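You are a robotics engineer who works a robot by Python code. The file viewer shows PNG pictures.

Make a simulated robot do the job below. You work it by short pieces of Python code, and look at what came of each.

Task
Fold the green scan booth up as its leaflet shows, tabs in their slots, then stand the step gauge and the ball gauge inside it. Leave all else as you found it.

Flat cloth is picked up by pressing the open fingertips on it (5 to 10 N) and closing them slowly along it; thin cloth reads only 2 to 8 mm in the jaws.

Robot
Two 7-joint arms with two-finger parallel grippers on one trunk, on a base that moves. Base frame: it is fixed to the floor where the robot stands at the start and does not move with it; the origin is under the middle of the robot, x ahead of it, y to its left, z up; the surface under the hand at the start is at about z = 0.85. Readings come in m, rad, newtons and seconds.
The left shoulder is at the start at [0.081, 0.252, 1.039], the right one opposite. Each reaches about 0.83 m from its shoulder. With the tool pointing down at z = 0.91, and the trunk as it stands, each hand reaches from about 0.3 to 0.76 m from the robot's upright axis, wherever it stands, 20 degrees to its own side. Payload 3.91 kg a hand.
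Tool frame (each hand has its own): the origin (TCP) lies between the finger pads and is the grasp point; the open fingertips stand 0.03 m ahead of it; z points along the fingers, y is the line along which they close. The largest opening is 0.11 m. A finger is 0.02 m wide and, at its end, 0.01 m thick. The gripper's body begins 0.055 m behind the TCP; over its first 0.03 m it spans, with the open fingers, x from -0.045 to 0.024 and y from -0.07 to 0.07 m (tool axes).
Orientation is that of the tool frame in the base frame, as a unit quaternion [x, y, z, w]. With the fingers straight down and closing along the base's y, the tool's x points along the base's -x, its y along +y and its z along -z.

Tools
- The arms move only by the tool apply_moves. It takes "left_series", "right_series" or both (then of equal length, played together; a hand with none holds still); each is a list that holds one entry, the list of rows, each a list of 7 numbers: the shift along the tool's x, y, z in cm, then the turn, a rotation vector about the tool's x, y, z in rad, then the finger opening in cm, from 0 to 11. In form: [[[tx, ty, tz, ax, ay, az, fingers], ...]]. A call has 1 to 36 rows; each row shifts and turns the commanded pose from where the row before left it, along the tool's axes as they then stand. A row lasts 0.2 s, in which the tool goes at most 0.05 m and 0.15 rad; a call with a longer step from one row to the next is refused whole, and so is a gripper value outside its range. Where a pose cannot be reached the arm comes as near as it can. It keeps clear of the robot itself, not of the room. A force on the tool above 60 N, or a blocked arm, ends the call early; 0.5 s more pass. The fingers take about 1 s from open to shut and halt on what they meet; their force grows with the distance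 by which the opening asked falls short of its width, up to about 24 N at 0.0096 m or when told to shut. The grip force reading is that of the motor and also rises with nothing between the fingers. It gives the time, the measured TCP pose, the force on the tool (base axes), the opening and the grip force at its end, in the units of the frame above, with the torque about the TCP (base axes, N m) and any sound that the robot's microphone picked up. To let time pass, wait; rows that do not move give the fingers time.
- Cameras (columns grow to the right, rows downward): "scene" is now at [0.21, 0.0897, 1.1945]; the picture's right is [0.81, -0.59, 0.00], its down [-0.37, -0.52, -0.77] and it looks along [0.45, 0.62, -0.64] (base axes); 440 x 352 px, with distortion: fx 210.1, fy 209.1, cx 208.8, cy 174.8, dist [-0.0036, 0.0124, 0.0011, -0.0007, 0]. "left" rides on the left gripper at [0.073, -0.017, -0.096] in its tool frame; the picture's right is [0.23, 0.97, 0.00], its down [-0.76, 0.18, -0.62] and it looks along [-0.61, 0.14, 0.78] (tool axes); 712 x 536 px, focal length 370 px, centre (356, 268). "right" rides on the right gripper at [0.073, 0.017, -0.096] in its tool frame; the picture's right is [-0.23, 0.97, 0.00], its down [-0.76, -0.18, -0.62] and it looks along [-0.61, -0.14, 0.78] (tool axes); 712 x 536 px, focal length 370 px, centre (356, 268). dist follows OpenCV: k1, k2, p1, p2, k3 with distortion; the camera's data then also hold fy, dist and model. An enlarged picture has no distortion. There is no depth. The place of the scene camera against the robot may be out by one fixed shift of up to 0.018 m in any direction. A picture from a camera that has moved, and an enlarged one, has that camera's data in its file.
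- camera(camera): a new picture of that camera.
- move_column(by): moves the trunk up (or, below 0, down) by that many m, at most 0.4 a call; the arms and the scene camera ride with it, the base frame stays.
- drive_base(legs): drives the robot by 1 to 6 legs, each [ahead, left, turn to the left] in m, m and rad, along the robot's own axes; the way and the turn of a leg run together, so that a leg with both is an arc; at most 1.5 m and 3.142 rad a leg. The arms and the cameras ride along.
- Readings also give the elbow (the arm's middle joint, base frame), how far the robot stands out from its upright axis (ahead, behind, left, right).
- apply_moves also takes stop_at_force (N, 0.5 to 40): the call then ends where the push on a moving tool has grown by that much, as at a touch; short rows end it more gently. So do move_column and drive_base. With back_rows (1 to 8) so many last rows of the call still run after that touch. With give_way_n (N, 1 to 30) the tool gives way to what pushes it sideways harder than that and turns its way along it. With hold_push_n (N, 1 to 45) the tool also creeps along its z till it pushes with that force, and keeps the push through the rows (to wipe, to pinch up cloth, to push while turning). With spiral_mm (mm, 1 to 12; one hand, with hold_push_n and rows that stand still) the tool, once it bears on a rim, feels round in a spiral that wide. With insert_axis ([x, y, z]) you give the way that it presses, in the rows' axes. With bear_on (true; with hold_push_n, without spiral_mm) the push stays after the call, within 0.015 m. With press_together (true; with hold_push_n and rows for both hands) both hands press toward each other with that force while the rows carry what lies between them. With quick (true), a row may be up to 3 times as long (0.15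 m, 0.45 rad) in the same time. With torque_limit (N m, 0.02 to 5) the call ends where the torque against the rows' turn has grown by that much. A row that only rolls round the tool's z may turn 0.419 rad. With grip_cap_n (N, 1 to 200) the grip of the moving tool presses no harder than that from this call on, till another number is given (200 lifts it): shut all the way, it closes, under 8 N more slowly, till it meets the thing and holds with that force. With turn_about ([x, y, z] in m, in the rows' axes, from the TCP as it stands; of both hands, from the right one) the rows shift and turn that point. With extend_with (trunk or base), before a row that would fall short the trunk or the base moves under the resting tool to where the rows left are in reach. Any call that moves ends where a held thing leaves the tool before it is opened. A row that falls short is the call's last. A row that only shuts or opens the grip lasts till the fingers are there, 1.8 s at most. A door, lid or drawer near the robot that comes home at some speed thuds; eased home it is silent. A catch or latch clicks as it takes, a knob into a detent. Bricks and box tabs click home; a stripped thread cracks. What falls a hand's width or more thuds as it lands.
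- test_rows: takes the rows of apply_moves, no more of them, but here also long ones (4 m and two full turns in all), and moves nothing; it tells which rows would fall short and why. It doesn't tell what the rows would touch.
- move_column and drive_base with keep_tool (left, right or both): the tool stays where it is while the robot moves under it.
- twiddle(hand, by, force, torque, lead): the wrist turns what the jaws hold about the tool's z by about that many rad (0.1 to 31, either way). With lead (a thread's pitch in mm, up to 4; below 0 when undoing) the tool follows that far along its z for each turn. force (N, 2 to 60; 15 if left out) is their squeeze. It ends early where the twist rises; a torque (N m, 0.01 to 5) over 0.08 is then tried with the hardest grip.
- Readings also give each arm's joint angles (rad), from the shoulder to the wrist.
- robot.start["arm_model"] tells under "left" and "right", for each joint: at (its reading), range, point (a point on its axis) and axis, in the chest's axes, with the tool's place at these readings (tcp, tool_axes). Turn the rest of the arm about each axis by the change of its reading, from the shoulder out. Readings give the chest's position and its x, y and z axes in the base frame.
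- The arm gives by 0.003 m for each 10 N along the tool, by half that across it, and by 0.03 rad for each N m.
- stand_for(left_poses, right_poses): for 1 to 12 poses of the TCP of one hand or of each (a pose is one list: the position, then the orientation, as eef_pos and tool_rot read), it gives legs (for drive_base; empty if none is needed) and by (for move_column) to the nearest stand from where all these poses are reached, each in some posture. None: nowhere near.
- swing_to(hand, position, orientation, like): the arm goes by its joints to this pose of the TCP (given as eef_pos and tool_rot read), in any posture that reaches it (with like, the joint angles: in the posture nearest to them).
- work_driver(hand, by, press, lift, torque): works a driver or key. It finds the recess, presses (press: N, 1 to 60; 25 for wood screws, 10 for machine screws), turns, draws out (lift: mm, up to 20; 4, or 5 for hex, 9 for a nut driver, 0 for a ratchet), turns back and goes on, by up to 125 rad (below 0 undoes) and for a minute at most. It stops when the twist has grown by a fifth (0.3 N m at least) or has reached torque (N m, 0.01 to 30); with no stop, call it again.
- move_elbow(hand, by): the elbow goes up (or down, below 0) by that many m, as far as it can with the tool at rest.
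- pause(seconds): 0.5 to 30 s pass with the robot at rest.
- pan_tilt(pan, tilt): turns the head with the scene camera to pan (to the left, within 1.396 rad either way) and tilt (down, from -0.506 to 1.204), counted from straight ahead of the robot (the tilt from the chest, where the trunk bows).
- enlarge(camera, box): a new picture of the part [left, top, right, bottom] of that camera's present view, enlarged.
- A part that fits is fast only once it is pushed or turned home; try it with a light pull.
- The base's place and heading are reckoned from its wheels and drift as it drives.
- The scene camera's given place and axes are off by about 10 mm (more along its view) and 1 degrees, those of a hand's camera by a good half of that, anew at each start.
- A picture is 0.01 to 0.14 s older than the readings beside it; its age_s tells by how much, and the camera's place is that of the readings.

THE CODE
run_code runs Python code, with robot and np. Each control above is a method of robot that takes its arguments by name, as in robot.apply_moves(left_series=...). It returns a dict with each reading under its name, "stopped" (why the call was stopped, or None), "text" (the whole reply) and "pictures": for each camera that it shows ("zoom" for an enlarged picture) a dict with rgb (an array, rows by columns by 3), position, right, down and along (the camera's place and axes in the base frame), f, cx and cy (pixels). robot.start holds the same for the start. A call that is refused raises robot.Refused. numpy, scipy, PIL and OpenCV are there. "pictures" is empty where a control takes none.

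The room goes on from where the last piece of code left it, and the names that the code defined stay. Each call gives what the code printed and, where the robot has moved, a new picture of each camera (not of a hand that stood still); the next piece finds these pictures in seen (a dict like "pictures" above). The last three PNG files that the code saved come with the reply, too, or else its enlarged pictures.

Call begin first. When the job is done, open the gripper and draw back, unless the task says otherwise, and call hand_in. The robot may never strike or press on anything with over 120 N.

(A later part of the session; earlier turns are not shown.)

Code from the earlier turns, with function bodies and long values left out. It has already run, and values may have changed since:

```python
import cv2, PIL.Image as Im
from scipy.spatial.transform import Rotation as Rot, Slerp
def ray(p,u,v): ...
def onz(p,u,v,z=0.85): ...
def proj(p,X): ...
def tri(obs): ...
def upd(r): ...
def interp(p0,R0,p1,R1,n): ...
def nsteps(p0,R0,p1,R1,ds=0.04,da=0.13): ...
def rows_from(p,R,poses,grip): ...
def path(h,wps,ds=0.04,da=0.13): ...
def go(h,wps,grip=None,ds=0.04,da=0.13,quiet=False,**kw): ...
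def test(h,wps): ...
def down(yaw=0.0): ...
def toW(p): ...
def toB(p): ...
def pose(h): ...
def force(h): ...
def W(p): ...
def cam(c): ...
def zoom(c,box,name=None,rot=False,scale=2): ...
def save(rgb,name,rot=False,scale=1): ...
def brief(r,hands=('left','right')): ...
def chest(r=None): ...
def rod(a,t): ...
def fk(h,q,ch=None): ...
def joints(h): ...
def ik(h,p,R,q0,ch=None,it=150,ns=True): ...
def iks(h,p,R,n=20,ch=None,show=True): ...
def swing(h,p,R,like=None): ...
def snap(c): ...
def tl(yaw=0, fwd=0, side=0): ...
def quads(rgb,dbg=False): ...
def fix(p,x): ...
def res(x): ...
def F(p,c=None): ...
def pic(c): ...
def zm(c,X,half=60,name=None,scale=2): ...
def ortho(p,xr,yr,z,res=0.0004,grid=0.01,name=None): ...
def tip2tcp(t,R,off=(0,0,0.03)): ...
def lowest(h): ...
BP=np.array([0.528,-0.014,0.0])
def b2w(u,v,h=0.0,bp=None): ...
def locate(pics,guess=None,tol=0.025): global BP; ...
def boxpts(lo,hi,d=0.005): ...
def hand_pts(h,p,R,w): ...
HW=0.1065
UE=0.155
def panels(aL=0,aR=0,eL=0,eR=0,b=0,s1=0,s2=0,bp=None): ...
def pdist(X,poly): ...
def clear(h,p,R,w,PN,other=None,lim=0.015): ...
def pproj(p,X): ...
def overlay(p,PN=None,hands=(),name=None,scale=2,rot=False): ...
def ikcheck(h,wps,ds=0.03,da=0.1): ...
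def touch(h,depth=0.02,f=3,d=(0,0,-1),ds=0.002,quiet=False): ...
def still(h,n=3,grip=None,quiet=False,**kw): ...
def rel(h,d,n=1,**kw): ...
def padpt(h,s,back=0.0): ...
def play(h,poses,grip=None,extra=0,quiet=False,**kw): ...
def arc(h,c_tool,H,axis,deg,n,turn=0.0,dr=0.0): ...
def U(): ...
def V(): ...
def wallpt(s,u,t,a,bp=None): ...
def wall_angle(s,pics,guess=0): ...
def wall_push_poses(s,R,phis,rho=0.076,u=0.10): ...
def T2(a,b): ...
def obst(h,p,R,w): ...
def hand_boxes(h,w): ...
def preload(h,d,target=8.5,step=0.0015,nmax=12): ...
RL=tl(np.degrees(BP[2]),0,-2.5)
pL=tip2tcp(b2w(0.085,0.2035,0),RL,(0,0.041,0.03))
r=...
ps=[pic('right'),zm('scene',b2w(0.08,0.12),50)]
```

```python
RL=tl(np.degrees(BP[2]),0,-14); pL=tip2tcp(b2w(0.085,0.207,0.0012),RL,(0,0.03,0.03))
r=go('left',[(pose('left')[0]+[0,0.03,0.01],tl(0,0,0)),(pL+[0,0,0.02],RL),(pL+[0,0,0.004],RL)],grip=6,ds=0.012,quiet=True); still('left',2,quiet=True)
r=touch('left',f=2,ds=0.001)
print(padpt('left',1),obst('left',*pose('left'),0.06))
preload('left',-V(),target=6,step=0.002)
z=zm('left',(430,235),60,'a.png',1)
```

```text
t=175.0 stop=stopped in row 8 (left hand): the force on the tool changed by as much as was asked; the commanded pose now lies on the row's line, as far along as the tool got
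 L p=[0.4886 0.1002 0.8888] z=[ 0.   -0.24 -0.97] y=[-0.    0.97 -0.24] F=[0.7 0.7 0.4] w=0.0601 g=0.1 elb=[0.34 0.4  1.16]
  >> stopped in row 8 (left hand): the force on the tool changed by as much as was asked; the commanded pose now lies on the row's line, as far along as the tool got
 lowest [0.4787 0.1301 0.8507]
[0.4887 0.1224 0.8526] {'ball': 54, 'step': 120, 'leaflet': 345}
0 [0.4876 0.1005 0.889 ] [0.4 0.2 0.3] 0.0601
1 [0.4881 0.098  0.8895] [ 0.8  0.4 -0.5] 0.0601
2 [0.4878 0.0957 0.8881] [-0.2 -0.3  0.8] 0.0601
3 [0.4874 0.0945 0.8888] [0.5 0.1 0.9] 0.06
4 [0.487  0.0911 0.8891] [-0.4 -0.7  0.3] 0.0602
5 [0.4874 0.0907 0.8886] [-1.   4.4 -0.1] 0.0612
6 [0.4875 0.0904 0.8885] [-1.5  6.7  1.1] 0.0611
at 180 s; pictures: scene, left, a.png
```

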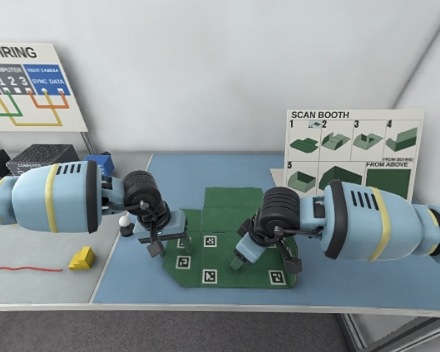

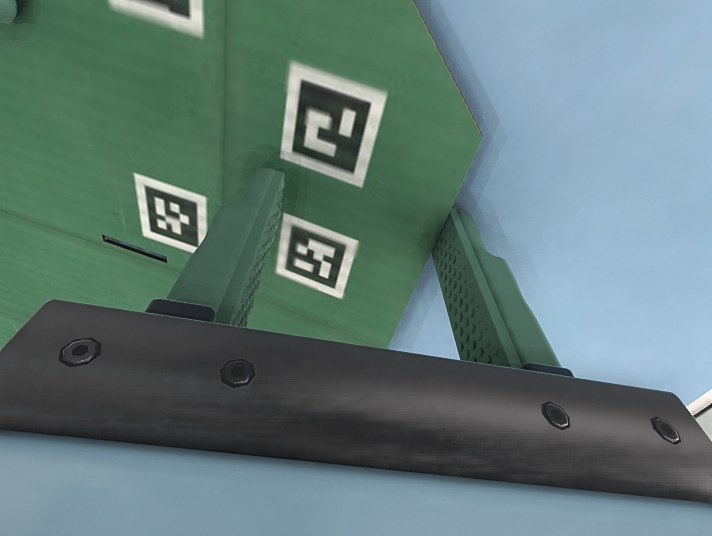

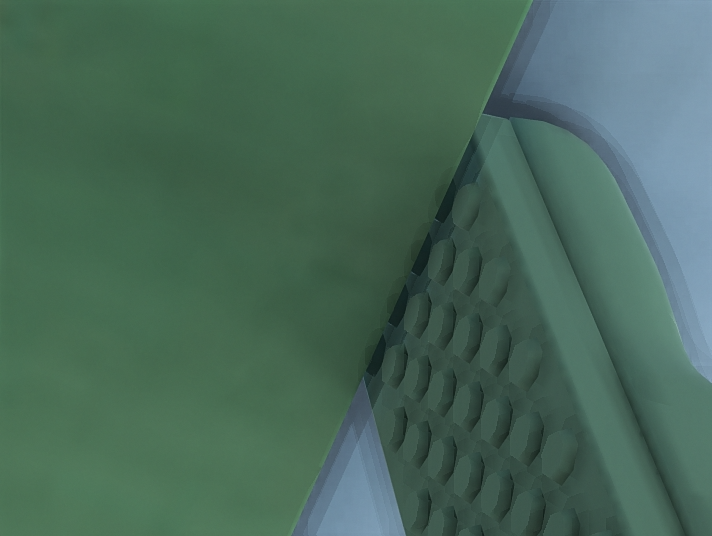

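```python
for dg,tn,dr in [(10,3,0),(10,3,0),(10,2,-0.0005),(10,0,-0.002),(12,0,-0.004)]:
    r=play('left',arc('left',[0,0.031,0.024],b2w(0.085,HW,0),U(),dg,4,turn=tn,dr=dr),extra=0,quiet=True); print(padpt('left',1),force('left').round(1),r['left_grip_width'],force('right').round(1),r['stopped'])
    if r['stopped']: break
brief(r)
ps=[pic('right'),zm('scene',b2w(0.08,0.12),50)]; locate(ps); wall_angle(1,ps+[pic('left')])
```

```text
[0.4876 0.1117 0.8668] [-0.8  5.6  0.1] 0.0611 [-0.2 -3.5 16.7] None
[0.4871 0.1065 0.8828] [-1.3  6.3  1. ] 0.0612 [-0.4 -3.7 16.1] None
[0.4864 0.0986 0.8973] [0.8 7.6 1.7] 0.0613 [ 0.3 -3.6 16.2] None
[0.4876 0.0867 0.9084] [-0.7  6.5  3.2] 0.061 [-0.6 -3.7 15.7] None
[0.4875 0.0681 0.918 ] [0.  2.9 0.4] 0.0607 [-0.7 -3.2 14.9] None
t=185.8 stop=None
 L p=[0.4875 0.0408 0.9508] z=[ 0.  -0.1 -1. ] y=[-0.   1.  -0.1] F=[0.  2.9 0.4] w=0.0607 g=1.6 elb=[0.37 0.34 1.19]
 R p=[ 0.4784 -0.0942  0.884 ] z=[ 0.17  0.2  -0.97] y=[-0.77  0.64 -0.  ] F=[-0.7 -3.2 14.9] w=0.0702 g=0.1 elb=[ 0.33 -0.41  1.12]
BP [ 0.4034 -0.0845  0.0025] deg 0.1 n 4 rms 0.0007
wall 1 [('scene', np.float64(62.5), np.float64(1.1)), ('left', np.float64(62.5), np.float64(2.2)), ('left', np.float64(63.0), np.float64(1.5))]
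at 186 s; pictures: scene, left, 285_zoom.png
```

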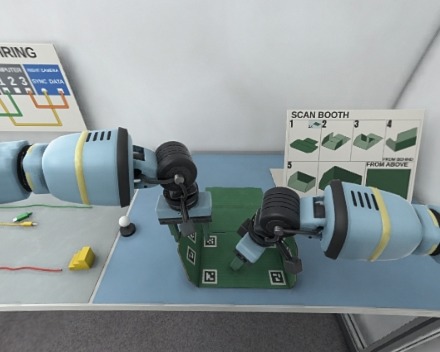

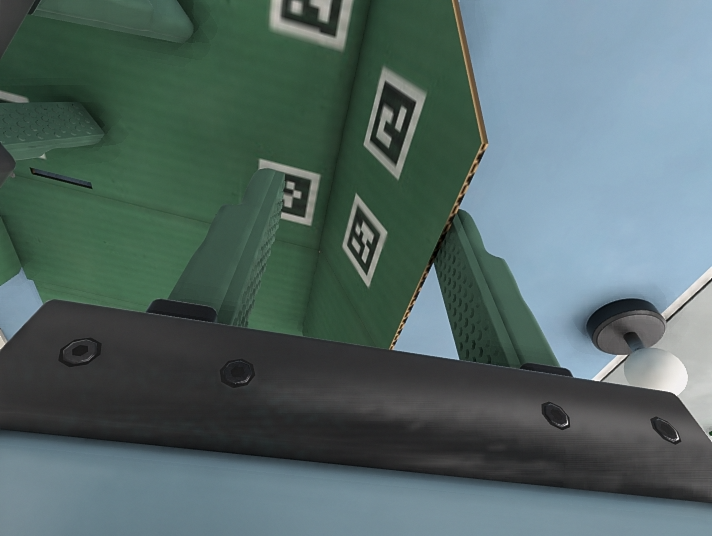

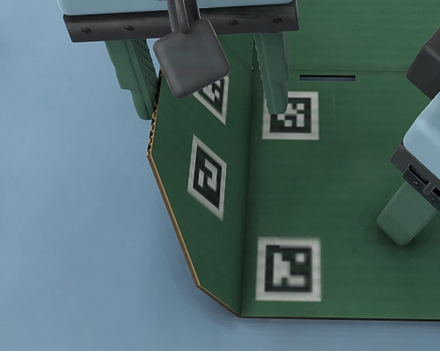

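```python
r=play('left',arc('left',[0,0.031,0.024],b2w(0.085,HW,0),U(),-32,8,turn=0,dr=0.018),quiet=True)
RPL=tl(0,0,-38); stL=tip2tcp(b2w(0.085,0.208,0.035),RPL)
print(obst('left',stL,RPL,0))
r=go('left',[(pose('left')[0]+[0,0.01,0.045],None)],quiet=True)
r=go('left',[(stL+[0,0.0,0.045],RPL)],grip=0,quiet=True,ds=0.015)
print(wall_angle(1,[zm('scene',b2w(0.08,0.12),50)]))
r=go('left',[(stL,RPL)],ds=0.015,quiet=True)
wp=wall_push_poses(1,RPL,np.linspace(22,88,18),u=0.085)
print([obst('left',*w,0) for w in wp[:2]]); ikcheck('left',wp[::4]+wall_push_poses(1,RPL,[127],u=0.085))
r=play('left',path('left',wp,ds=0.008),extra=1)
```

```text
{'ball': 24, 'step': 66, 'leaflet': 404}
wall 1 [('scene', np.float64(35.5), np.float64(1.3)), ('scene', np.float64(34.5), np.float64(1.4))]
[('scene', np.float64(35.5), np.float64(1.3)), ('scene', np.float64(34.5), np.float64(1.4))]
[{'ball': 30, 'step': 86, 'leaflet': 377}, {'ball': 34, 'step': 90, 'leaflet': 375}]
left ik err 0.0000 margin 0.59 [ 1.62  0.79 -1.56  1.72 -1.33  0.9  -2.41] end [ 1.61  0.48 -1.46  1.65 -1.54  0.96 -2.09] elbow [0.34 0.38 1.1 ]
t=195.8 stop=None
 L p=[0.4881 0.0464 0.9518] z=[ 0.   -0.62 -0.79] y=[ 0.    0.79 -0.62] F=[ 0.6  1.8 -2. ] w=0.0 g=16.4 elb=[0.33 0.42 1.14]
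 R p=[ 0.4785 -0.0939  0.884 ] z=[ 0.17  0.2  -0.97] y=[-0.77  0.64 -0.  ] F=[-0.7 -1.7 16.5] w=0.0702 g=0.0 elb=[ 0.33 -0.41  1.12]
at 196 s; pictures: scene, left, 292_zoom.png
```

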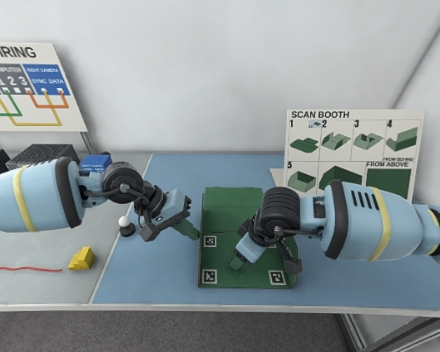

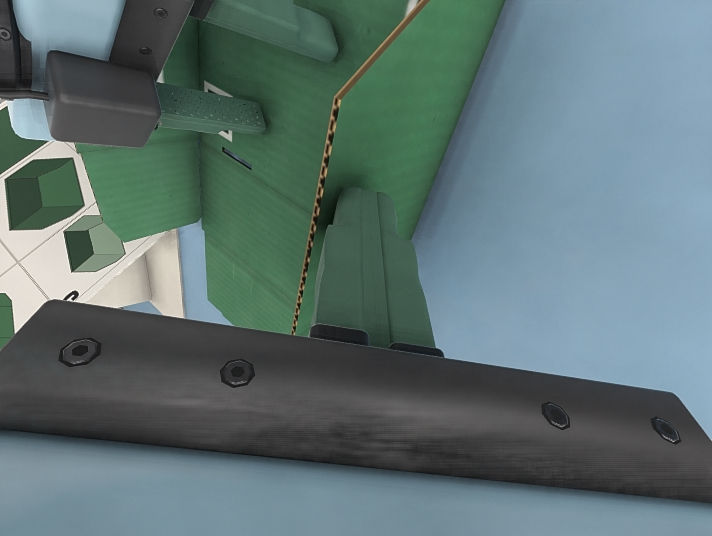

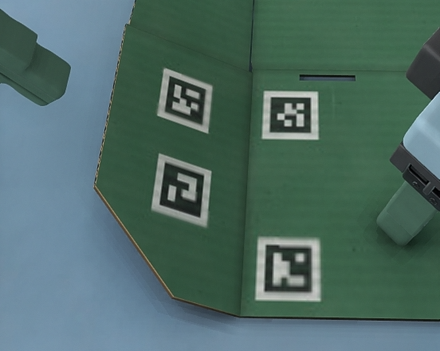

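```python
r=play('left',path('left',wall_push_poses(1,RPL,np.linspace(92,121,8),u=0.085),ds=0.008),extra=3)
z1=zm('scene',b2w(0.08,0.08,0.03),50); overlay(z1,panels(aL=124,aR=88),(),'a.png',2)
r=play('left',path('left',wall_push_poses(1,RPL,np.arange(116,67,-6),u=0.085),ds=0.009),extra=3)
z2=zm('scene',b2w(0.08,0.08,0.03),50); locate([z2,pic('right')]); overlay(z2,panels(aL=88,aR=88),(),'b.png',2)
wall_angle(1,[pic('right'),z2])
```

```text
t=198.3 stop=None
 L p=[0.4888 0.001  0.94  ] z=[-0.   -0.61 -0.79] y=[-0.    0.79 -0.61] F=[ 1.2  2.6 -0.6] w=0.0 g=16.1 elb=[0.35 0.39 1.13]
 R p=[ 0.4785 -0.0939  0.884 ] z=[ 0.17  0.2  -0.97] y=[-0.77  0.64 -0.  ] F=[-0.9 -3.  14.8] w=0.0702 g=0.0 elb=[ 0.33 -0.41  1.12]
t=200.8 stop=None
 L p=[0.4881 0.0671 0.944 ] z=[-0.01 -0.62 -0.79] y=[ 0.    0.79 -0.62] F=[ 0.4 -0.4 -0.1] w=0.0 g=16.4 elb=[0.32 0.44 1.14]
 R p=[ 0.4785 -0.0939  0.884 ] z=[ 0.17  0.2  -0.97] y=[-0.77  0.64  0.  ] F=[ 0.1 -2.4 16.1] w=0.0702 g=0.1 elb=[ 0.33 -0.41  1.12]
BP [ 0.4016 -0.0842  0.0014] deg 0.1 n 3 rms 0.0006
wall 1 []
at 201 s; pictures: scene, left, a.png, b.png
```

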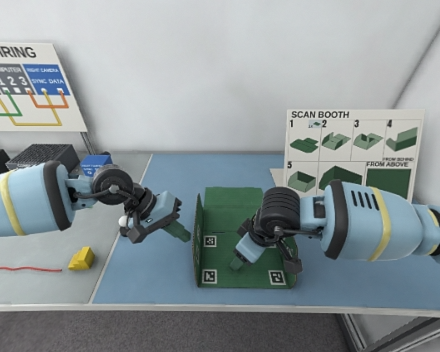

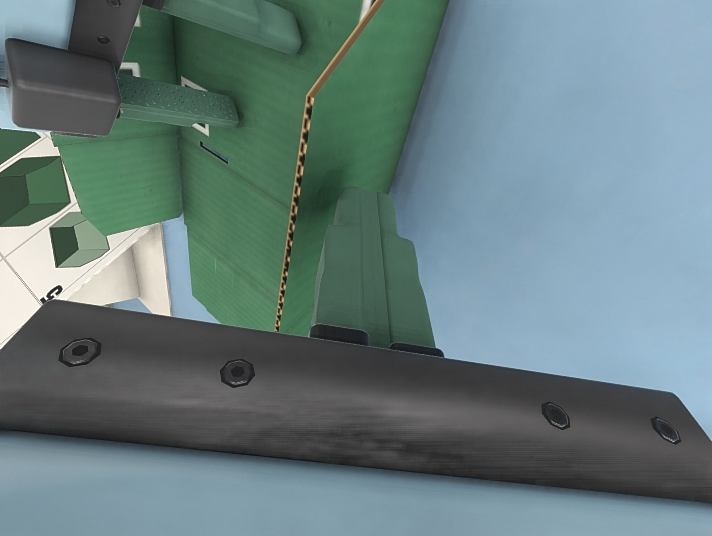

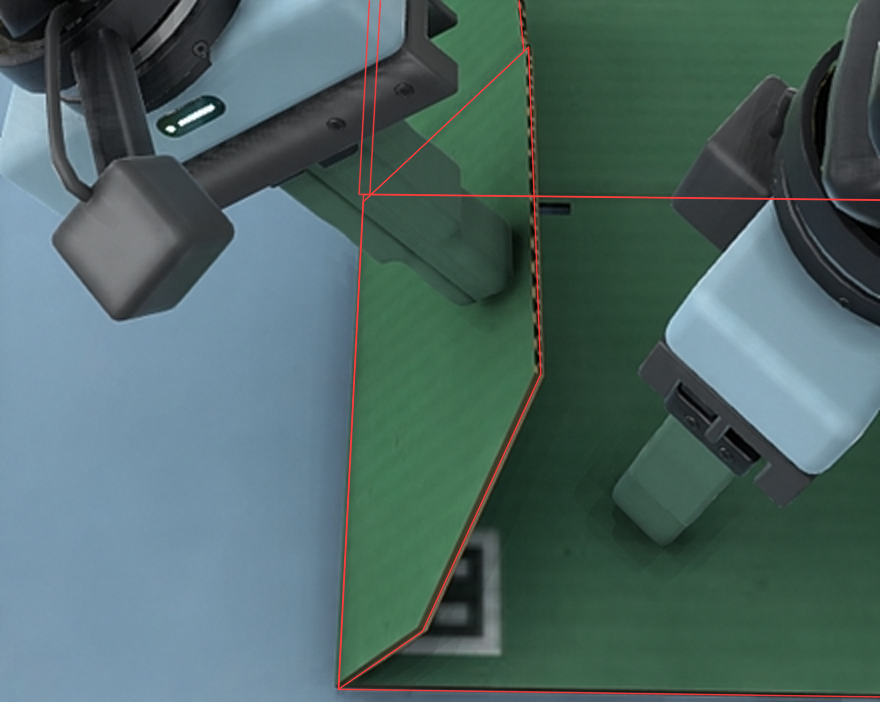

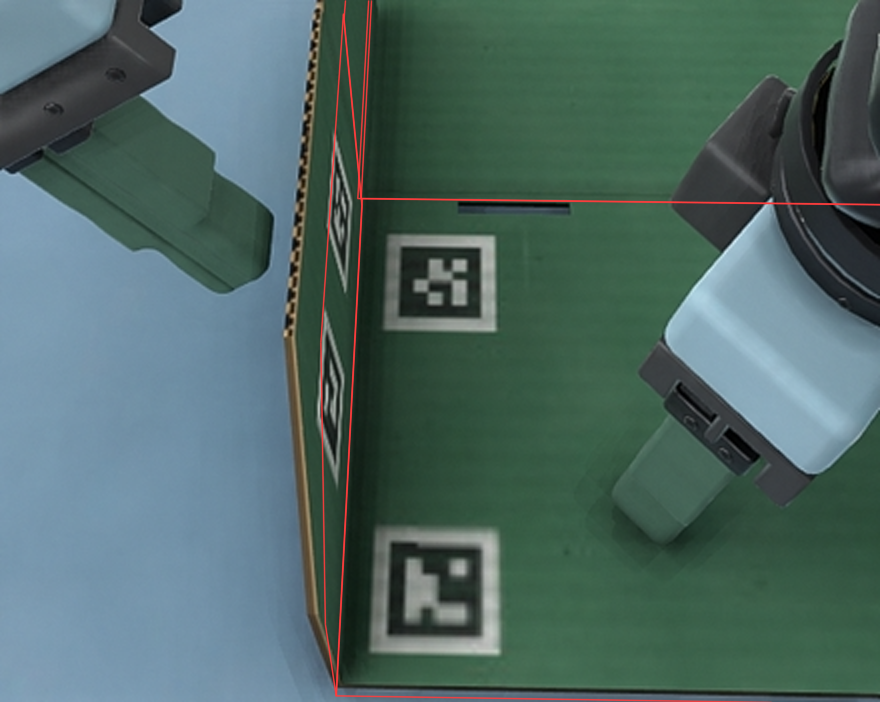

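```python
BP=np.array([0.4030,-0.0843,0.002])
r=play('left',path('left',wall_push_poses(1,RPL,np.linspace(76,126,11),u=0.085),ds=0.008),extra=3)
r=play('left',path('left',wall_push_poses(1,RPL,np.arange(120,67,-6),u=0.085),ds=0.009),extra=3)
z2=zm('scene',b2w(0.08,0.08,0.03),50); overlay(z2,panels(aL=88,aR=88),(),'b.png',2)
```

```text
t=203.9 stop=None
 L p=[ 0.4883 -0.0043  0.9374] z=[ 0.01 -0.62 -0.79] y=[-0.    0.79 -0.62] F=[-0.7  2.9  0.6] w=0.0 g=16.0 elb=[0.35 0.38 1.14]
 R p=[ 0.4773 -0.0945  0.884 ] z=[ 0.17  0.2  -0.97] y=[-0.77  0.64  0.  ] F=[ 0.1 -2.2 15.8] w=0.0702 g=0.0 elb=[ 0.33 -0.41  1.12]
t=206.4 stop=None
 L p=[0.4875 0.0656 0.9473] z=[ 0.   -0.62 -0.79] y=[-0.    0.79 -0.62] F=[-0.1 -0.1  0.8] w=0.0 g=16.2 elb=[0.32 0.44 1.14]
 R p=[ 0.4773 -0.0945  0.884 ] z=[ 0.17  0.2  -0.97] y=[-0.77  0.64  0.  ] F=[-0.1 -2.7 16.4] w=0.0702 g=0.1 elb=[ 0.33 -0.41  1.12]
at 206 s; pictures: scene, left, b.png
```

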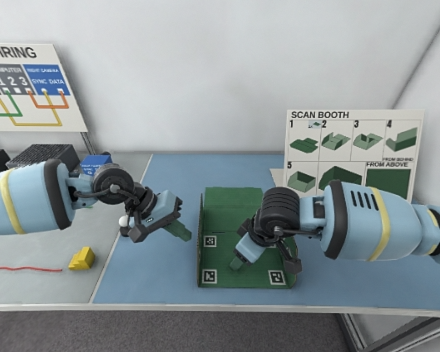

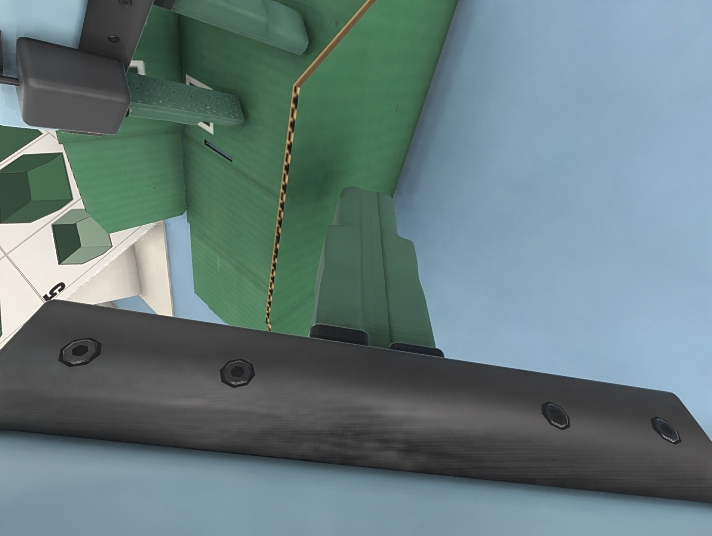

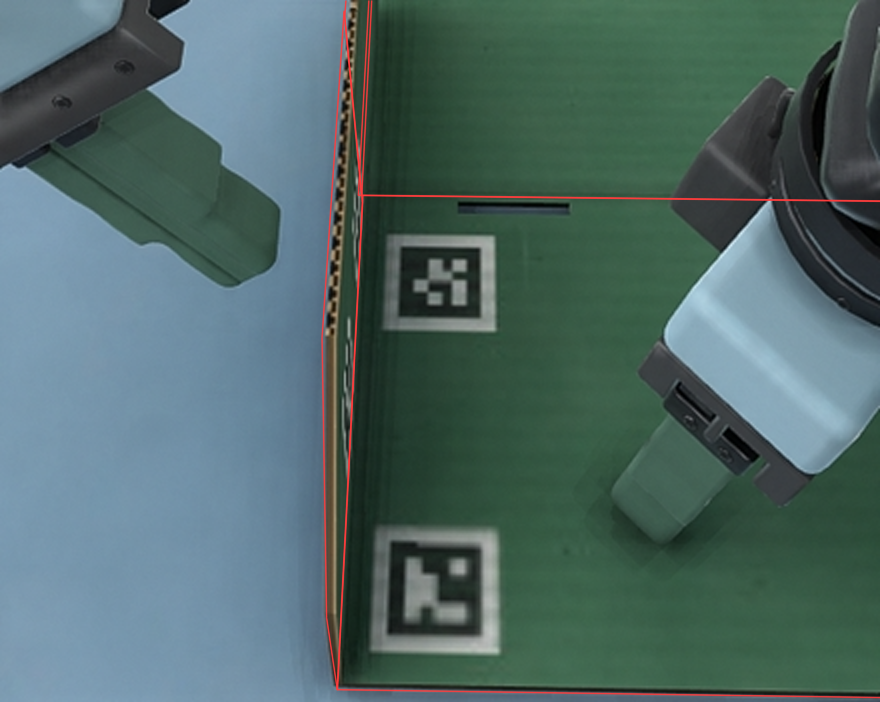

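```python
def earpt(s,r,e,h,off=0.0):
    e=np.radians(e); return b2w(UE+r*np.cos(e)+off*np.sin(e), s*(HW-r*np.sin(e)+off*np.cos(e)), h)
def rod_pose(s,e,R,r=0.066,h=0.02):
    # offset = support of the shut fingers toward the ear
    n=earpt(s,0,e,0,1)-earpt(s,0,e,0,0); M=R.as_matrix()
    off=0.001+0.010*abs(n@M[:,0])+0.010*abs(n@M[:,1])
    return tip2tcp(earpt(s,r,e,h,off),R),R
RHf=tl(12,45); pHf=tip2tcp(b2w(0.04,-0.012,0.007),RHf)
ikcheck('right',[(pHf,RHf)])
RE=tl(-20,4)
for e in (-5,30,60,90,128):
    q=rod_pose(1,e,RE); print(e,clear('left',*q,0,panels(aL=89,aR=88,eL=max(e,0)),(pHf,RHf,0.09)),ik('left',q[0],RE,joints('left'))[:3])
print(clear('right',pHf,RHf,0.09,panels(aL=89,aR=88,eL=128),None,0.04))
```

```text
right ik err 0.0202 margin 0.01 [ 1.62  0.63 -1.91  2.27 -2.85  1.39 -1.44] end [ 1.62  0.63 -1.91  2.27 -2.85  1.39 -1.44] elbow [ 0.32 -0.42  1.1 ]
-5 {'f-:eL': 1, 'body:eL': 14, 'hands': 152} (array([ 1.7986,  0.0592, -1.6817,  0.8506, -1.6228,  1.3326, -2.6873]), np.float64(5.6675829947020385e-16), np.float64(0.31465447765478327))
30 {'f+:eL': 9, 'f-:eL': 0, 'body:eL': 14, 'hands': 131} (array([ 1.7847, -0.0791, -1.6637,  0.6937, -1.6312,  1.3443, -2.7064]), np.float64(3.1044841082637724e-16), np.float64(0.2955323217118333))
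60 {'f+:eL': 5, 'f-:eL': 0, 'body:eL': 14, 'hands': 101} (array([ 1.7852, -0.109 , -1.6718,  0.7404, -1.6403,  1.3465, -2.628 ]), np.float64(2.8681190982266266e-16), np.float64(0.2924081904057993))
90 {'f+:eL': 0, 'f-:eL': 0, 'body:wL': 11, 'body:eL': 13, 'hands': 67} (array([ 1.7987, -0.0644, -1.6993,  0.9388, -1.6504,  1.342 , -2.4707]), np.float64(1.6351535314800372e-16), np.float64(0.3369933983715354))
128 {'f+:eL': 0, 'f-:eL': 1, 'body:wL': 10, 'hands': 47} (array([ 1.8241,  0.039 , -1.7371,  1.2266, -1.6677,  1.3291, -2.282 ]), np.float64(2.5266819714196596e-16), np.float64(0.4404457908885156))
{'f+:base': 0, 'f+:table': 2, 'f-:base': 0, 'f-:wR': 26, 'f-:table': 2, 'body:wR': 34, 'cam:table': 18}
at 206 s; pictures: none, as the robot has not moved
```

```python
RE=tl(-10,3,-4)
rodend=(*rod_pose(1,130,RE),0)
best=[]
for yaw in (20,32,45):
  for fwd in (25,32,40):
    for v in (-0.03,-0.015):
      R_=tl(yaw,fwd); p_=tip2tcp(b2w(0.04,v,0.007),R_)
      c=clear('right',p_,R_,0.07,{k:x for k,x in panels(aR=88,aL=89,eL=130).items() if k[0] in 'we'},rodend,0.05)
      q,e,m,_=ik('right',p_,R_,joints('right'))
      wr=np.linalg.norm((p_-R_.apply([0,0,0.19]))-(rodend[0]-RE.apply([0,0,0.19])))
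      print(yaw,fwd,v,min([x for k,x in c.items() if 'table' not in k and k!='hands']+[50]),c['hands'],'wrists %.3f'%wr,'e %.3f m %.2f'%(e,m))
```

```text
20 25 -0.03 15 27 wrists 0.208 e 0.000 m 0.35
20 25 -0.015 26 16 wrists 0.199 e 0.000 m 0.36
20 32 -0.03 15 39 wrists 0.232 e 0.000 m 0.29
20 32 -0.015 25 28 wrists 0.224 e 0.000 m 0.30
20 40 -0.03 13 53 wrists 0.260 e 0.000 m 0.08
20 40 -0.015 22 44 wrists 0.252 e 0.000 m 0.08
32 25 -0.03 4 39 wrists 0.213 e 0.000 m 0.36
32 25 -0.015 15 25 wrists 0.203 e 0.000 m 0.37
32 32 -0.03 3 51 wrists 0.238 e 0.000 m 0.30
32 32 -0.015 11 39 wrists 0.228 e 0.000 m 0.31
32 40 -0.03 2 64 wrists 0.266 e 0.000 m 0.17
32 40 -0.015 7 51 wrists 0.256 e 0.000 m 0.16
45 25 -0.03 0 49 wrists 0.215 e 0.000 m 0.39
45 25 -0.015 8 35 wrists 0.204 e 0.000 m 0.40
45 32 -0.03 0 59 wrists 0.241 e 0.000 m 0.34
45 32 -0.015 2 46 wrists 0.230 e 0.000 m 0.35
45 40 -0.03 0 70 wrists 0.269 e 0.000 m 0.30
45 40 -0.015 0 57 wrists 0.258 e 0.000 m 0.31
at 206 s; pictures: none, as the robot has not moved
```

```python
RHf=tl(22,36); pHf=tip2tcp(b2w(0.038,-0.014,0.006),RHf)
p,R=pose('right')
r=go('right',[(p+[0,0,0.03],None),(pHf+[0,0,0.025],RHf),(pHf+[0,0,0.007],RHf)],ds=0.015,quiet=True)
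r=touch('right')
r=still('right',4,hold_push_n=14,bear_on=True)
q=rod_pose(1,-12,RE)
ikcheck('left',[q]+[rod_pose(1,e,RE) for e in (20,50,90,130)])
r=go('left',[(pose('left')[0]+[0,0.01,0.05],None),(q[0]+[0,0.005,0.09],RE),q],ds=0.025)
locate([pic('right'),zm('scene',b2w(0.12,0.04,0.03),60)])
```

```text
t=209.9 stop=stopped in row 3 (right hand): the force on the tool changed by as much as was asked; the commanded pose now lies on the row's line, as far along as the tool got
 R p=[ 0.4234 -0.1043  0.883 ] z=[ 0.55  0.22 -0.8 ] y=[-0.37  0.93 -0.  ] F=[-0.2  0.1  0.9] w=0.0705 g=0.1 elb=[ 0.29 -0.45  1.07]
  >> stopped in row 3 (right hand): the force on the tool changed by as much as was asked; the commanded pose now lies on the row's line, as far along as the tool got
 lowest [ 0.4163 -0.0606  0.8529]
t=210.9 stop=None
 R p=[ 0.4279 -0.1021  0.8825] z=[ 0.55  0.22 -0.81] y=[-0.38  0.93 -0.  ] F=[-4.1 -1.6 13.1] w=0.0705 g=0.5 elb=[ 0.29 -0.45  1.07]
left ik err 0.0000 margin 0.31 [ 1.77 -0.09 -1.64  0.69 -1.6   1.33 -2.53] end [ 1.8   0.07 -1.7   1.24 -1.66  1.31 -2.13] elbow [0.38 0.25 1.15]
t=214.1 stop=None
 L p=[0.6177 0.0527 0.9028] z=[ 0.04 -0.08 -1.  ] y=[ 0.17  0.98 -0.07] F=[-0.1  0.8  0.3] w=0.0 g=16.2 elb=[0.38 0.26 1.16]
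 R p=[ 0.427  -0.103   0.8824] z=[ 0.55  0.22 -0.81] y=[-0.38  0.93 -0.  ] F=[-3.7 -1.7 14.4] w=0.0705 g=0.2 elb=[ 0.29 -0.45  1.07]
BP [ 0.4077 -0.0819 -0.008 ] deg -0.5 n 1 rms 0.0005
at 214 s; pictures: scene, right, left, 316_zoom.png
```

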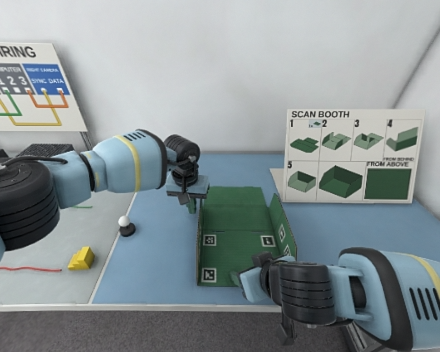

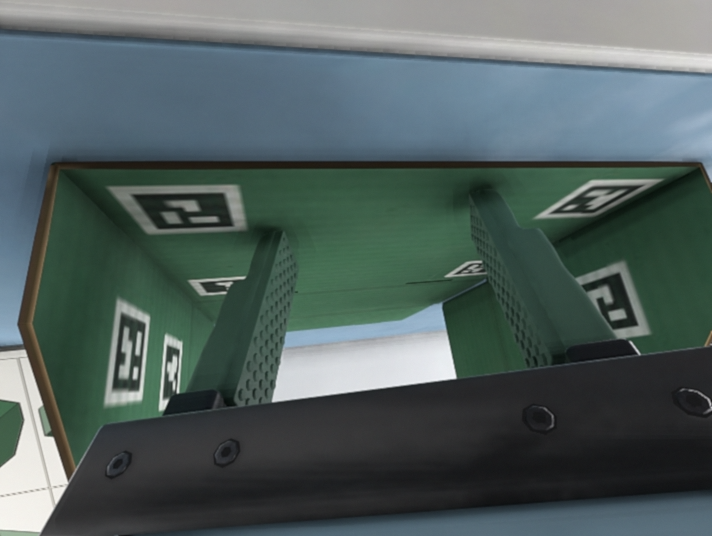

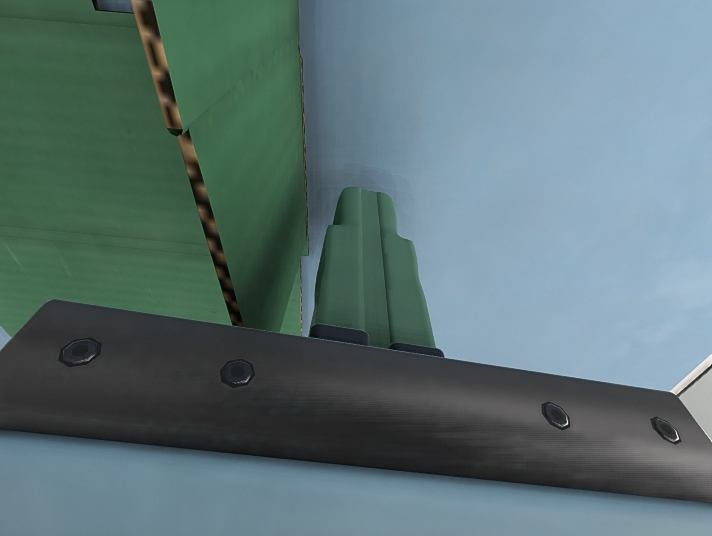

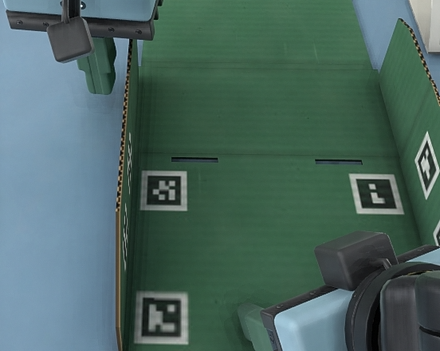

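```python
import inspect
def quads(rgb):
    k=3; im=cv2.resize(rgb,None,fx=k,fy=k,interpolation=cv2.INTER_CUBIC).astype(np.float32)
    g=cv2.GaussianBlur(im[...,0],(0,0),1.5); out=[]
    for thr in (135,120,150,105,90,75,62,50):
        m=(g>thr).astype(np.uint8)
        cs,hi=cv2.findContours(m,cv2.RETR_CCOMP,cv2.CHAIN_APPROX_NONE)
        if hi is None: continue
        for c,h in zip(cs,hi[0]):
            if h[3]!=-1 or h[2]==-1: continue
            a=cv2.contourArea(c)
            if a<500 or a>400000: continue
            ap=cv2.approxPolyDP(c,0.03*cv2.arcLength(c,True),True)
            if len(ap)!=4 or not cv2.isContourConvex(ap) or abs(cv2.contourArea(ap)/a-1)>0.15: continue
            P=ap[:,0].astype(float); C=c[:,0].astype(float); L=[]; ok=True
            if C.min()<2 or C[:,0].max()>im.shape[1]-3 or C[:,1].max()>im.shape[0]-3: continue
            for i in range(4):
                A,B=P[i],P[(i+1)%4]; d=(B-A); l=np.linalg.norm(d); d/=l; t=(C-A)@d/l; n=np.abs((C-A)@[-d[1],d[0]])
                s=C[(t>0.15)&(t<0.85)&(n<max(4,0.08*l))]
                if len(s)<5: ok=False;break
                mu=s.mean(0); u,sv,vt=np.linalg.svd(s-mu,full_matrices=False)
                if sv[1]/np.sqrt(len(s))>1.3: ok=False
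                L.append(np.r_[vt[1],-vt[1]@mu])
            if not ok: continue
            X=np.array([np.cross(L[i-1],L[i]) for i in range(4)]); X/=X[:,2:]
            ce=np.cross(np.cross(X[0],X[2]),np.cross(X[1],X[3])); ce=(ce[:2]/ce[2]+0.5)/k
            if not any(np.linalg.norm(ce-o[0])<6 for o in out): out.append((ce,(X[:,:2]+0.5)/k))
    return out
def sz(u=0.12,v=0.0,h=0.03,half=70): return zm('scene',b2w(u,v,h),half)
locate([sz()])
r=play('left',[rod_pose(1,e,RE) for e in np.linspace(-8,60,15)],extra=2)
z=sz(); locate([z]); overlay(z,panels(aL=89,aR=88,eL=60),(),'a.png',2)
```

```text
BP [ 0.4072 -0.0833 -0.0013] deg -0.1 n 3 rms 0.0005
t=217.5 stop=None
 L p=[ 0.615  -0.0189  0.9066] z=[ 0.06 -0.07 -1.  ] y=[ 0.17  0.98 -0.06] F=[12.2  8.8  9.7] w=0.0 g=16.1 elb=[0.37 0.18 1.15]
 R p=[ 0.4247 -0.1059  0.8848] z=[ 0.55  0.21 -0.81] y=[-0.37  0.93 -0.01] F=[-6.9 -4.5 12.2] w=0.0703 g=0.7 elb=[ 0.29 -0.45  1.07]
BP [ 0.4041 -0.0876 -0.0713] deg -4.1 n 1 rms 0.0004
at 218 s; pictures: scene, right, left, a.png
```

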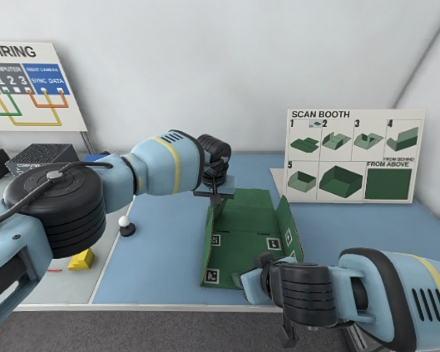

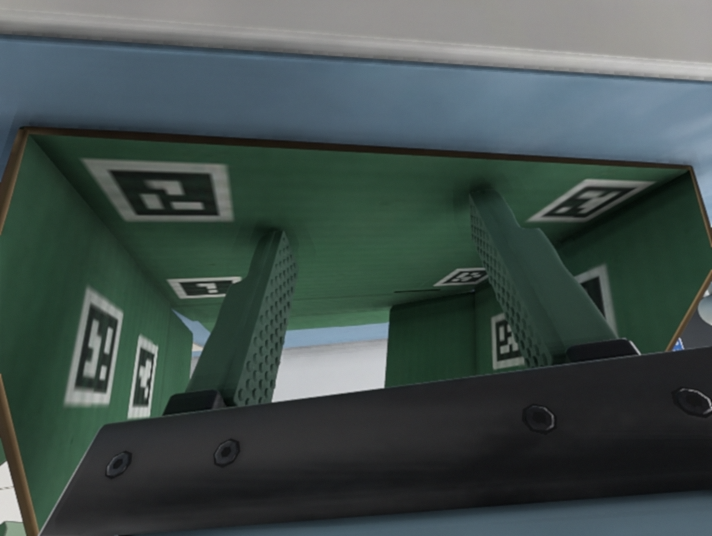

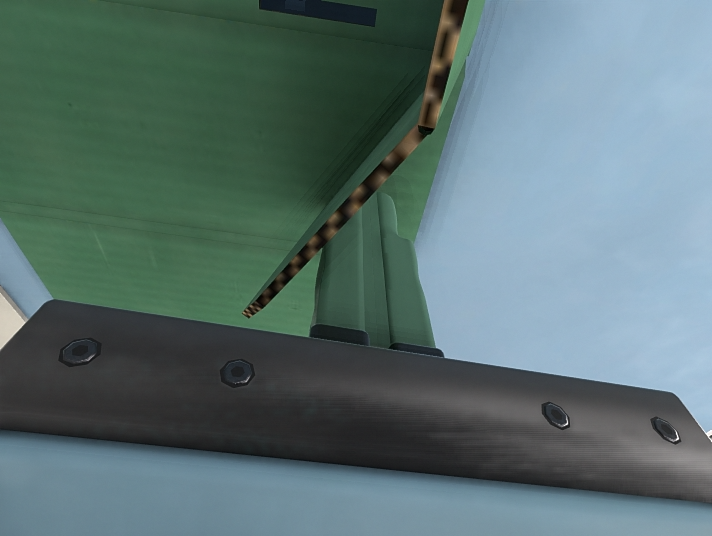

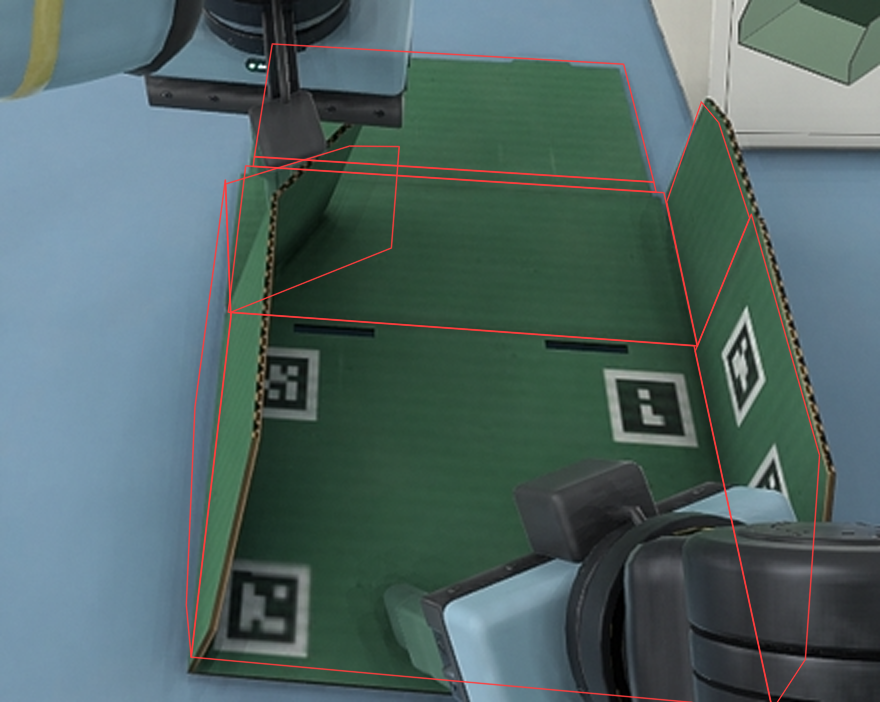

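```python
BPn=BP.copy(); BP=np.array([0.4072,-0.0833,-0.0013])
r=play('left',[rod_pose(1,e,RE,r=0.068) for e in np.linspace(55,-10,10)],extra=2)
z=sz(); locate([z],BPn); overlay(z,panels(aL=89,aR=88,eL=0),(),'a.png',2)
```

```text
t=220.4 stop=None
 L p=[0.6194 0.0458 0.8949] z=[ 0.02 -0.08 -1.  ] y=[ 0.18  0.98 -0.07] F=[-0.4 -0.5  0.6] w=0.0 g=15.9 elb=[0.38 0.24 1.15]
 R p=[ 0.4273 -0.1034  0.8837] z=[ 0.55  0.22 -0.81] y=[-0.38  0.93 -0.  ] F=[-2.4 -1.1 13.2] w=0.07 g=0.0 elb=[ 0.29 -0.45  1.07]
BP [ 0.3961 -0.0904 -0.0937] deg -5.4 n 3 rms 0.0006
at 220 s; pictures: scene, left, a.png
```

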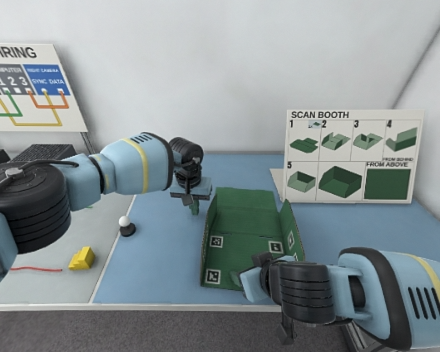

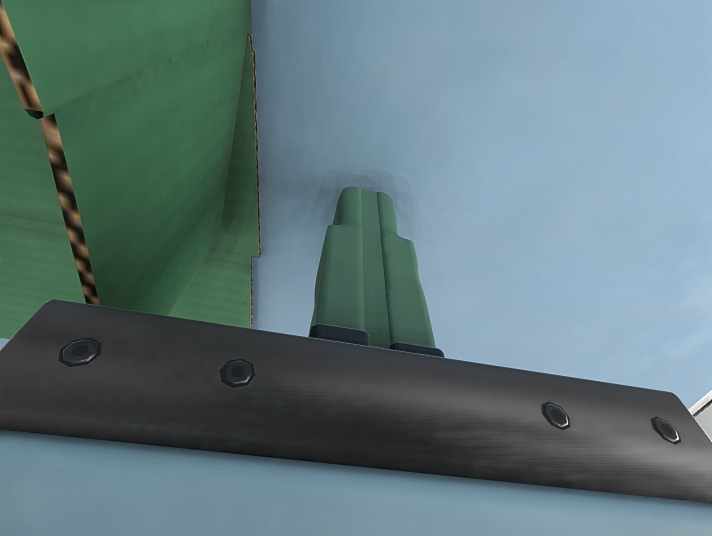

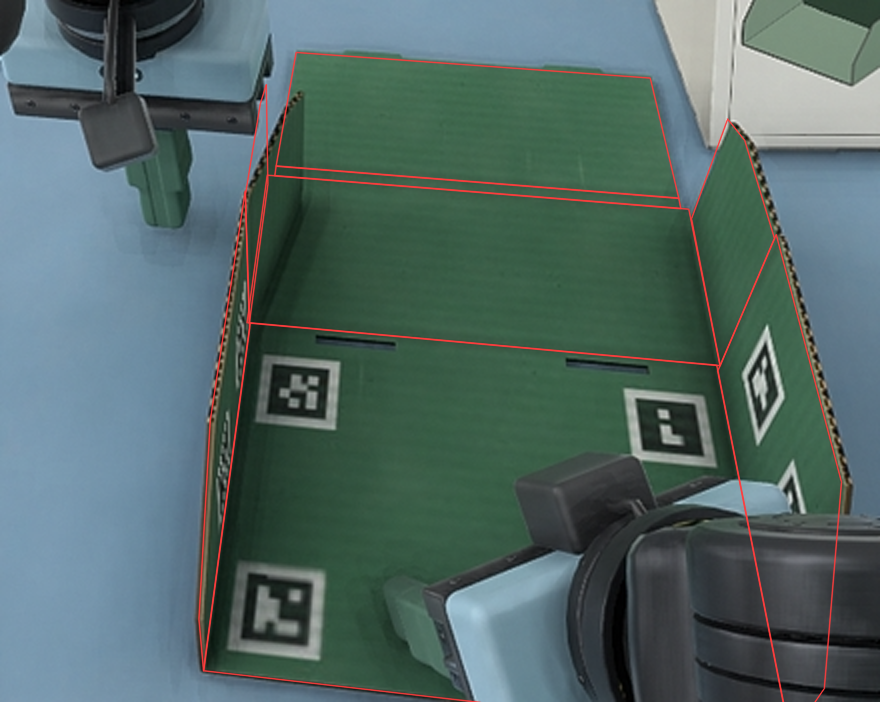

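```python
def w2(vec): return b2w(*vec)-b2w(0,0,0)
def ear_pose(s,a,e,flip,r=0.055,t=0.066,up=0.0):
    a=np.radians(a); e=np.radians(e)
    d=np.array([0,s*np.cos(a),np.sin(a)]); nn=np.array([0,-s*np.sin(a),np.cos(a)]); E=np.array([1.,0,0])*np.cos(e)+nn*np.sin(e); nE=nn*np.cos(e)-np.array([1.,0,0])*np.sin(e)
    p=np.array([UE,s*HW,0])+E*r+d*(t+up)-nE*0.0005
    z=-w2(d); x=w2(E)*(1 if flip else -1); y=np.cross(z,x)
    return b2w(*p),Rot.from_matrix(np.array([x,y,z]).T)
H=(*pose('right'),0.07)
for e in (13,60,90,110,130):
    q=ear_pose(1,86,e,True); print(e,clear('left',*q,0.003,panels(aL=86,aR=88,eL=e),H),clear('right',*H,panels(aL=86,aR=88,eL=e)))
q0=ear_pose(1,89,13,True,up=0.075); p,R=pose('left')
wp=[(p+[0,0,0.10],R),(q0[0]+[0,0,0.005],tl(70)),(q0[0],tl(140)),q0]
ikcheck('left',wp+[ear_pose(1,89,13,True)]+[ear_pose(1,86,e,True) for e in (20,50,90,130)])
r=go('left',wp[:1],quiet=True); r=go('left',wp[1:],grip=2.5,da=0.14)
z=sz(); locate([z]); overlay(z,panels(aL=89,aR=88,eL=13),(),'a.png',2)
overlay(pic('left'),panels(aL=89,aR=88,eL=13),(),'b.png',1.5)
```

```text
13 {'f+:eL': 1, 'f-:eL': 2, 'hands': 152} {'f+:base': 2, 'f+:table': 4, 'f-:base': 2, 'f-:table': 4}
60 {'f+:eL': 1, 'f-:eL': 2, 'hands': 111} {'f+:base': 2, 'f+:table': 4, 'f-:base': 2, 'f-:table': 4}
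90 {'f+:eL': 1, 'f-:eL': 2, 'hands': 80} {'f+:base': 2, 'f+:table': 4, 'f-:base': 2, 'f-:table': 4}
110 {'f+:eL': 1, 'f-:eL': 2, 'hands': 74} {'f+:base': 2, 'f+:table': 4, 'f-:base': 2, 'f-:table': 4}
130 {'f+:eL': 1, 'f-:eL': 2, 'hands': 49} {'f+:base': 2, 'f+:table': 4, 'f-:base': 2, 'f-:table': 4}
left ik err 0.0000 margin 0.23 [ 1.81 -0.17 -1.67  0.54 -1.55  1.42  0.4 ] end [ 1.84  0.07 -1.7   1.23 -1.58  1.36 -1.2 ] elbow [0.38 0.25 1.16]
t=226.7 stop=None
 L p=[ 0.6151 -0.0134  0.9922] z=[-0.   -0.02 -1.  ] y=[-0.32 -0.95  0.02] F=[-0.4  0.5 -0.2] w=0.025 g=0.1 elb=[0.37 0.17 1.21]
 R p=[ 0.4275 -0.1034  0.8831] z=[ 0.55  0.22 -0.81] y=[-0.38  0.93 -0.  ] F=[-2.2 -0.1 13.9] w=0.07 g=0.1 elb=[ 0.29 -0.45  1.07]
BP [ 0.397  -0.0899 -0.095 ] deg -5.4 n 3 rms 0.0005
at 227 s; pictures: scene, left, a.png, b.png
```

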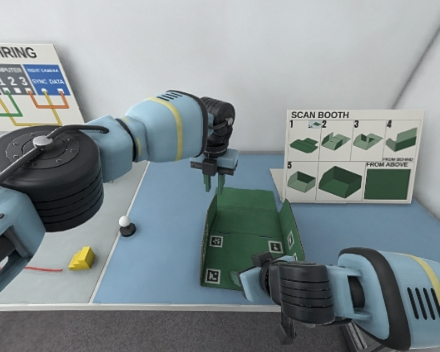

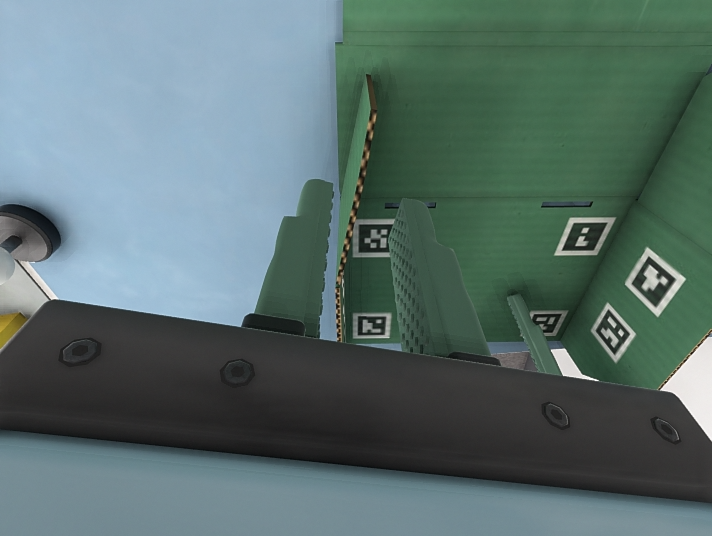

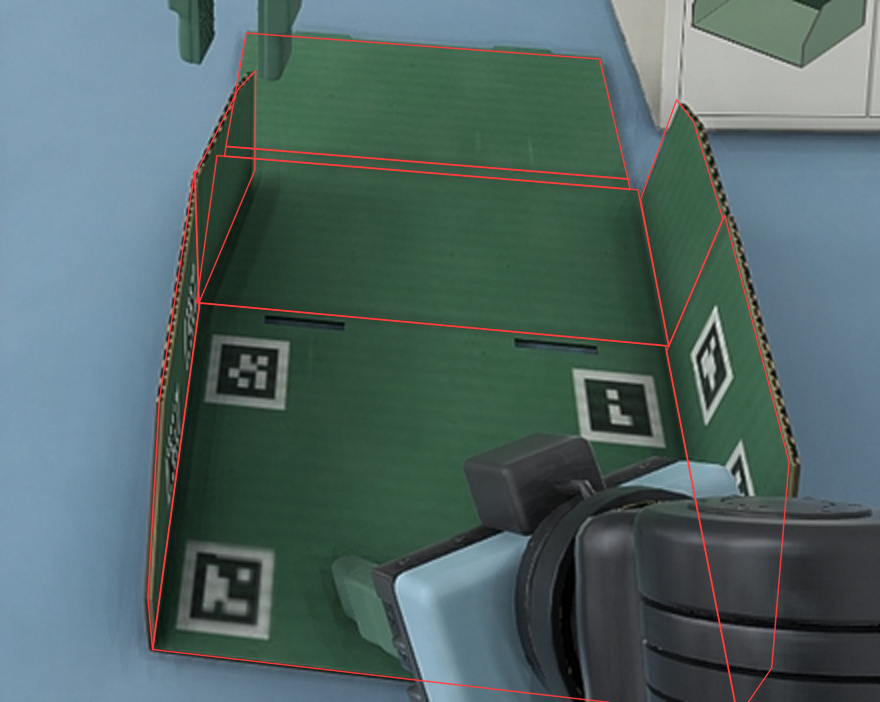

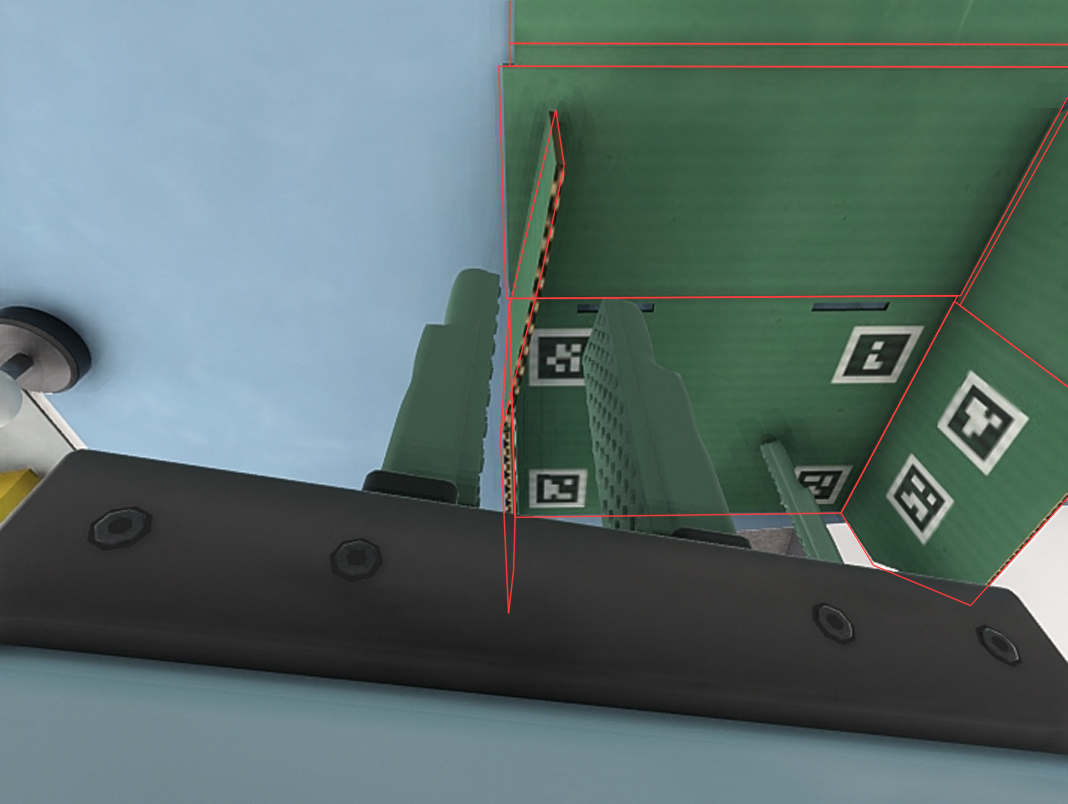

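```python
r=go('left',[ear_pose(1,89,13,True)],ds=0.02,quiet=True)
r=still('left',5,grip=0.15)
r=play('left',[ear_pose(1,a,e,True) for a,e in zip([87.5,86]+[86]*7,np.linspace(14,50,9))],extra=2)
z=sz(); locate([z]); overlay(z,panels(aL=86,aR=88,eL=50),(),'a.png',2)
```

```text
t=229.6 stop=None
 L p=[ 0.6131 -0.0133  0.9156] z=[-0.   -0.02 -1.  ] y=[-0.32 -0.95  0.02] F=[ 0.6  0.8 -0.1] w=0.0027 g=23.7 elb=[0.37 0.17 1.17]
t=231.9 stop=None
 L p=[ 0.5964 -0.0414  0.9222] z=[ 0.   -0.07 -1.  ] y=[-0.82 -0.57  0.04] F=[ 1.1  1.7 -6.8] w=0.0027 g=24.2 elb=[0.37 0.17 1.17]
 R p=[ 0.4304 -0.1039  0.8827] z=[ 0.56  0.21 -0.8 ] y=[-0.36  0.93 -0.01] F=[ 0.2 -1.3 17.7] w=0.07 g=0.0 elb=[ 0.29 -0.45  1.07]
BP [ 0.401  -0.0901 -0.114 ] deg -6.5 n 3 rms 0.0005
at 232 s; pictures: scene, left, a.png
```

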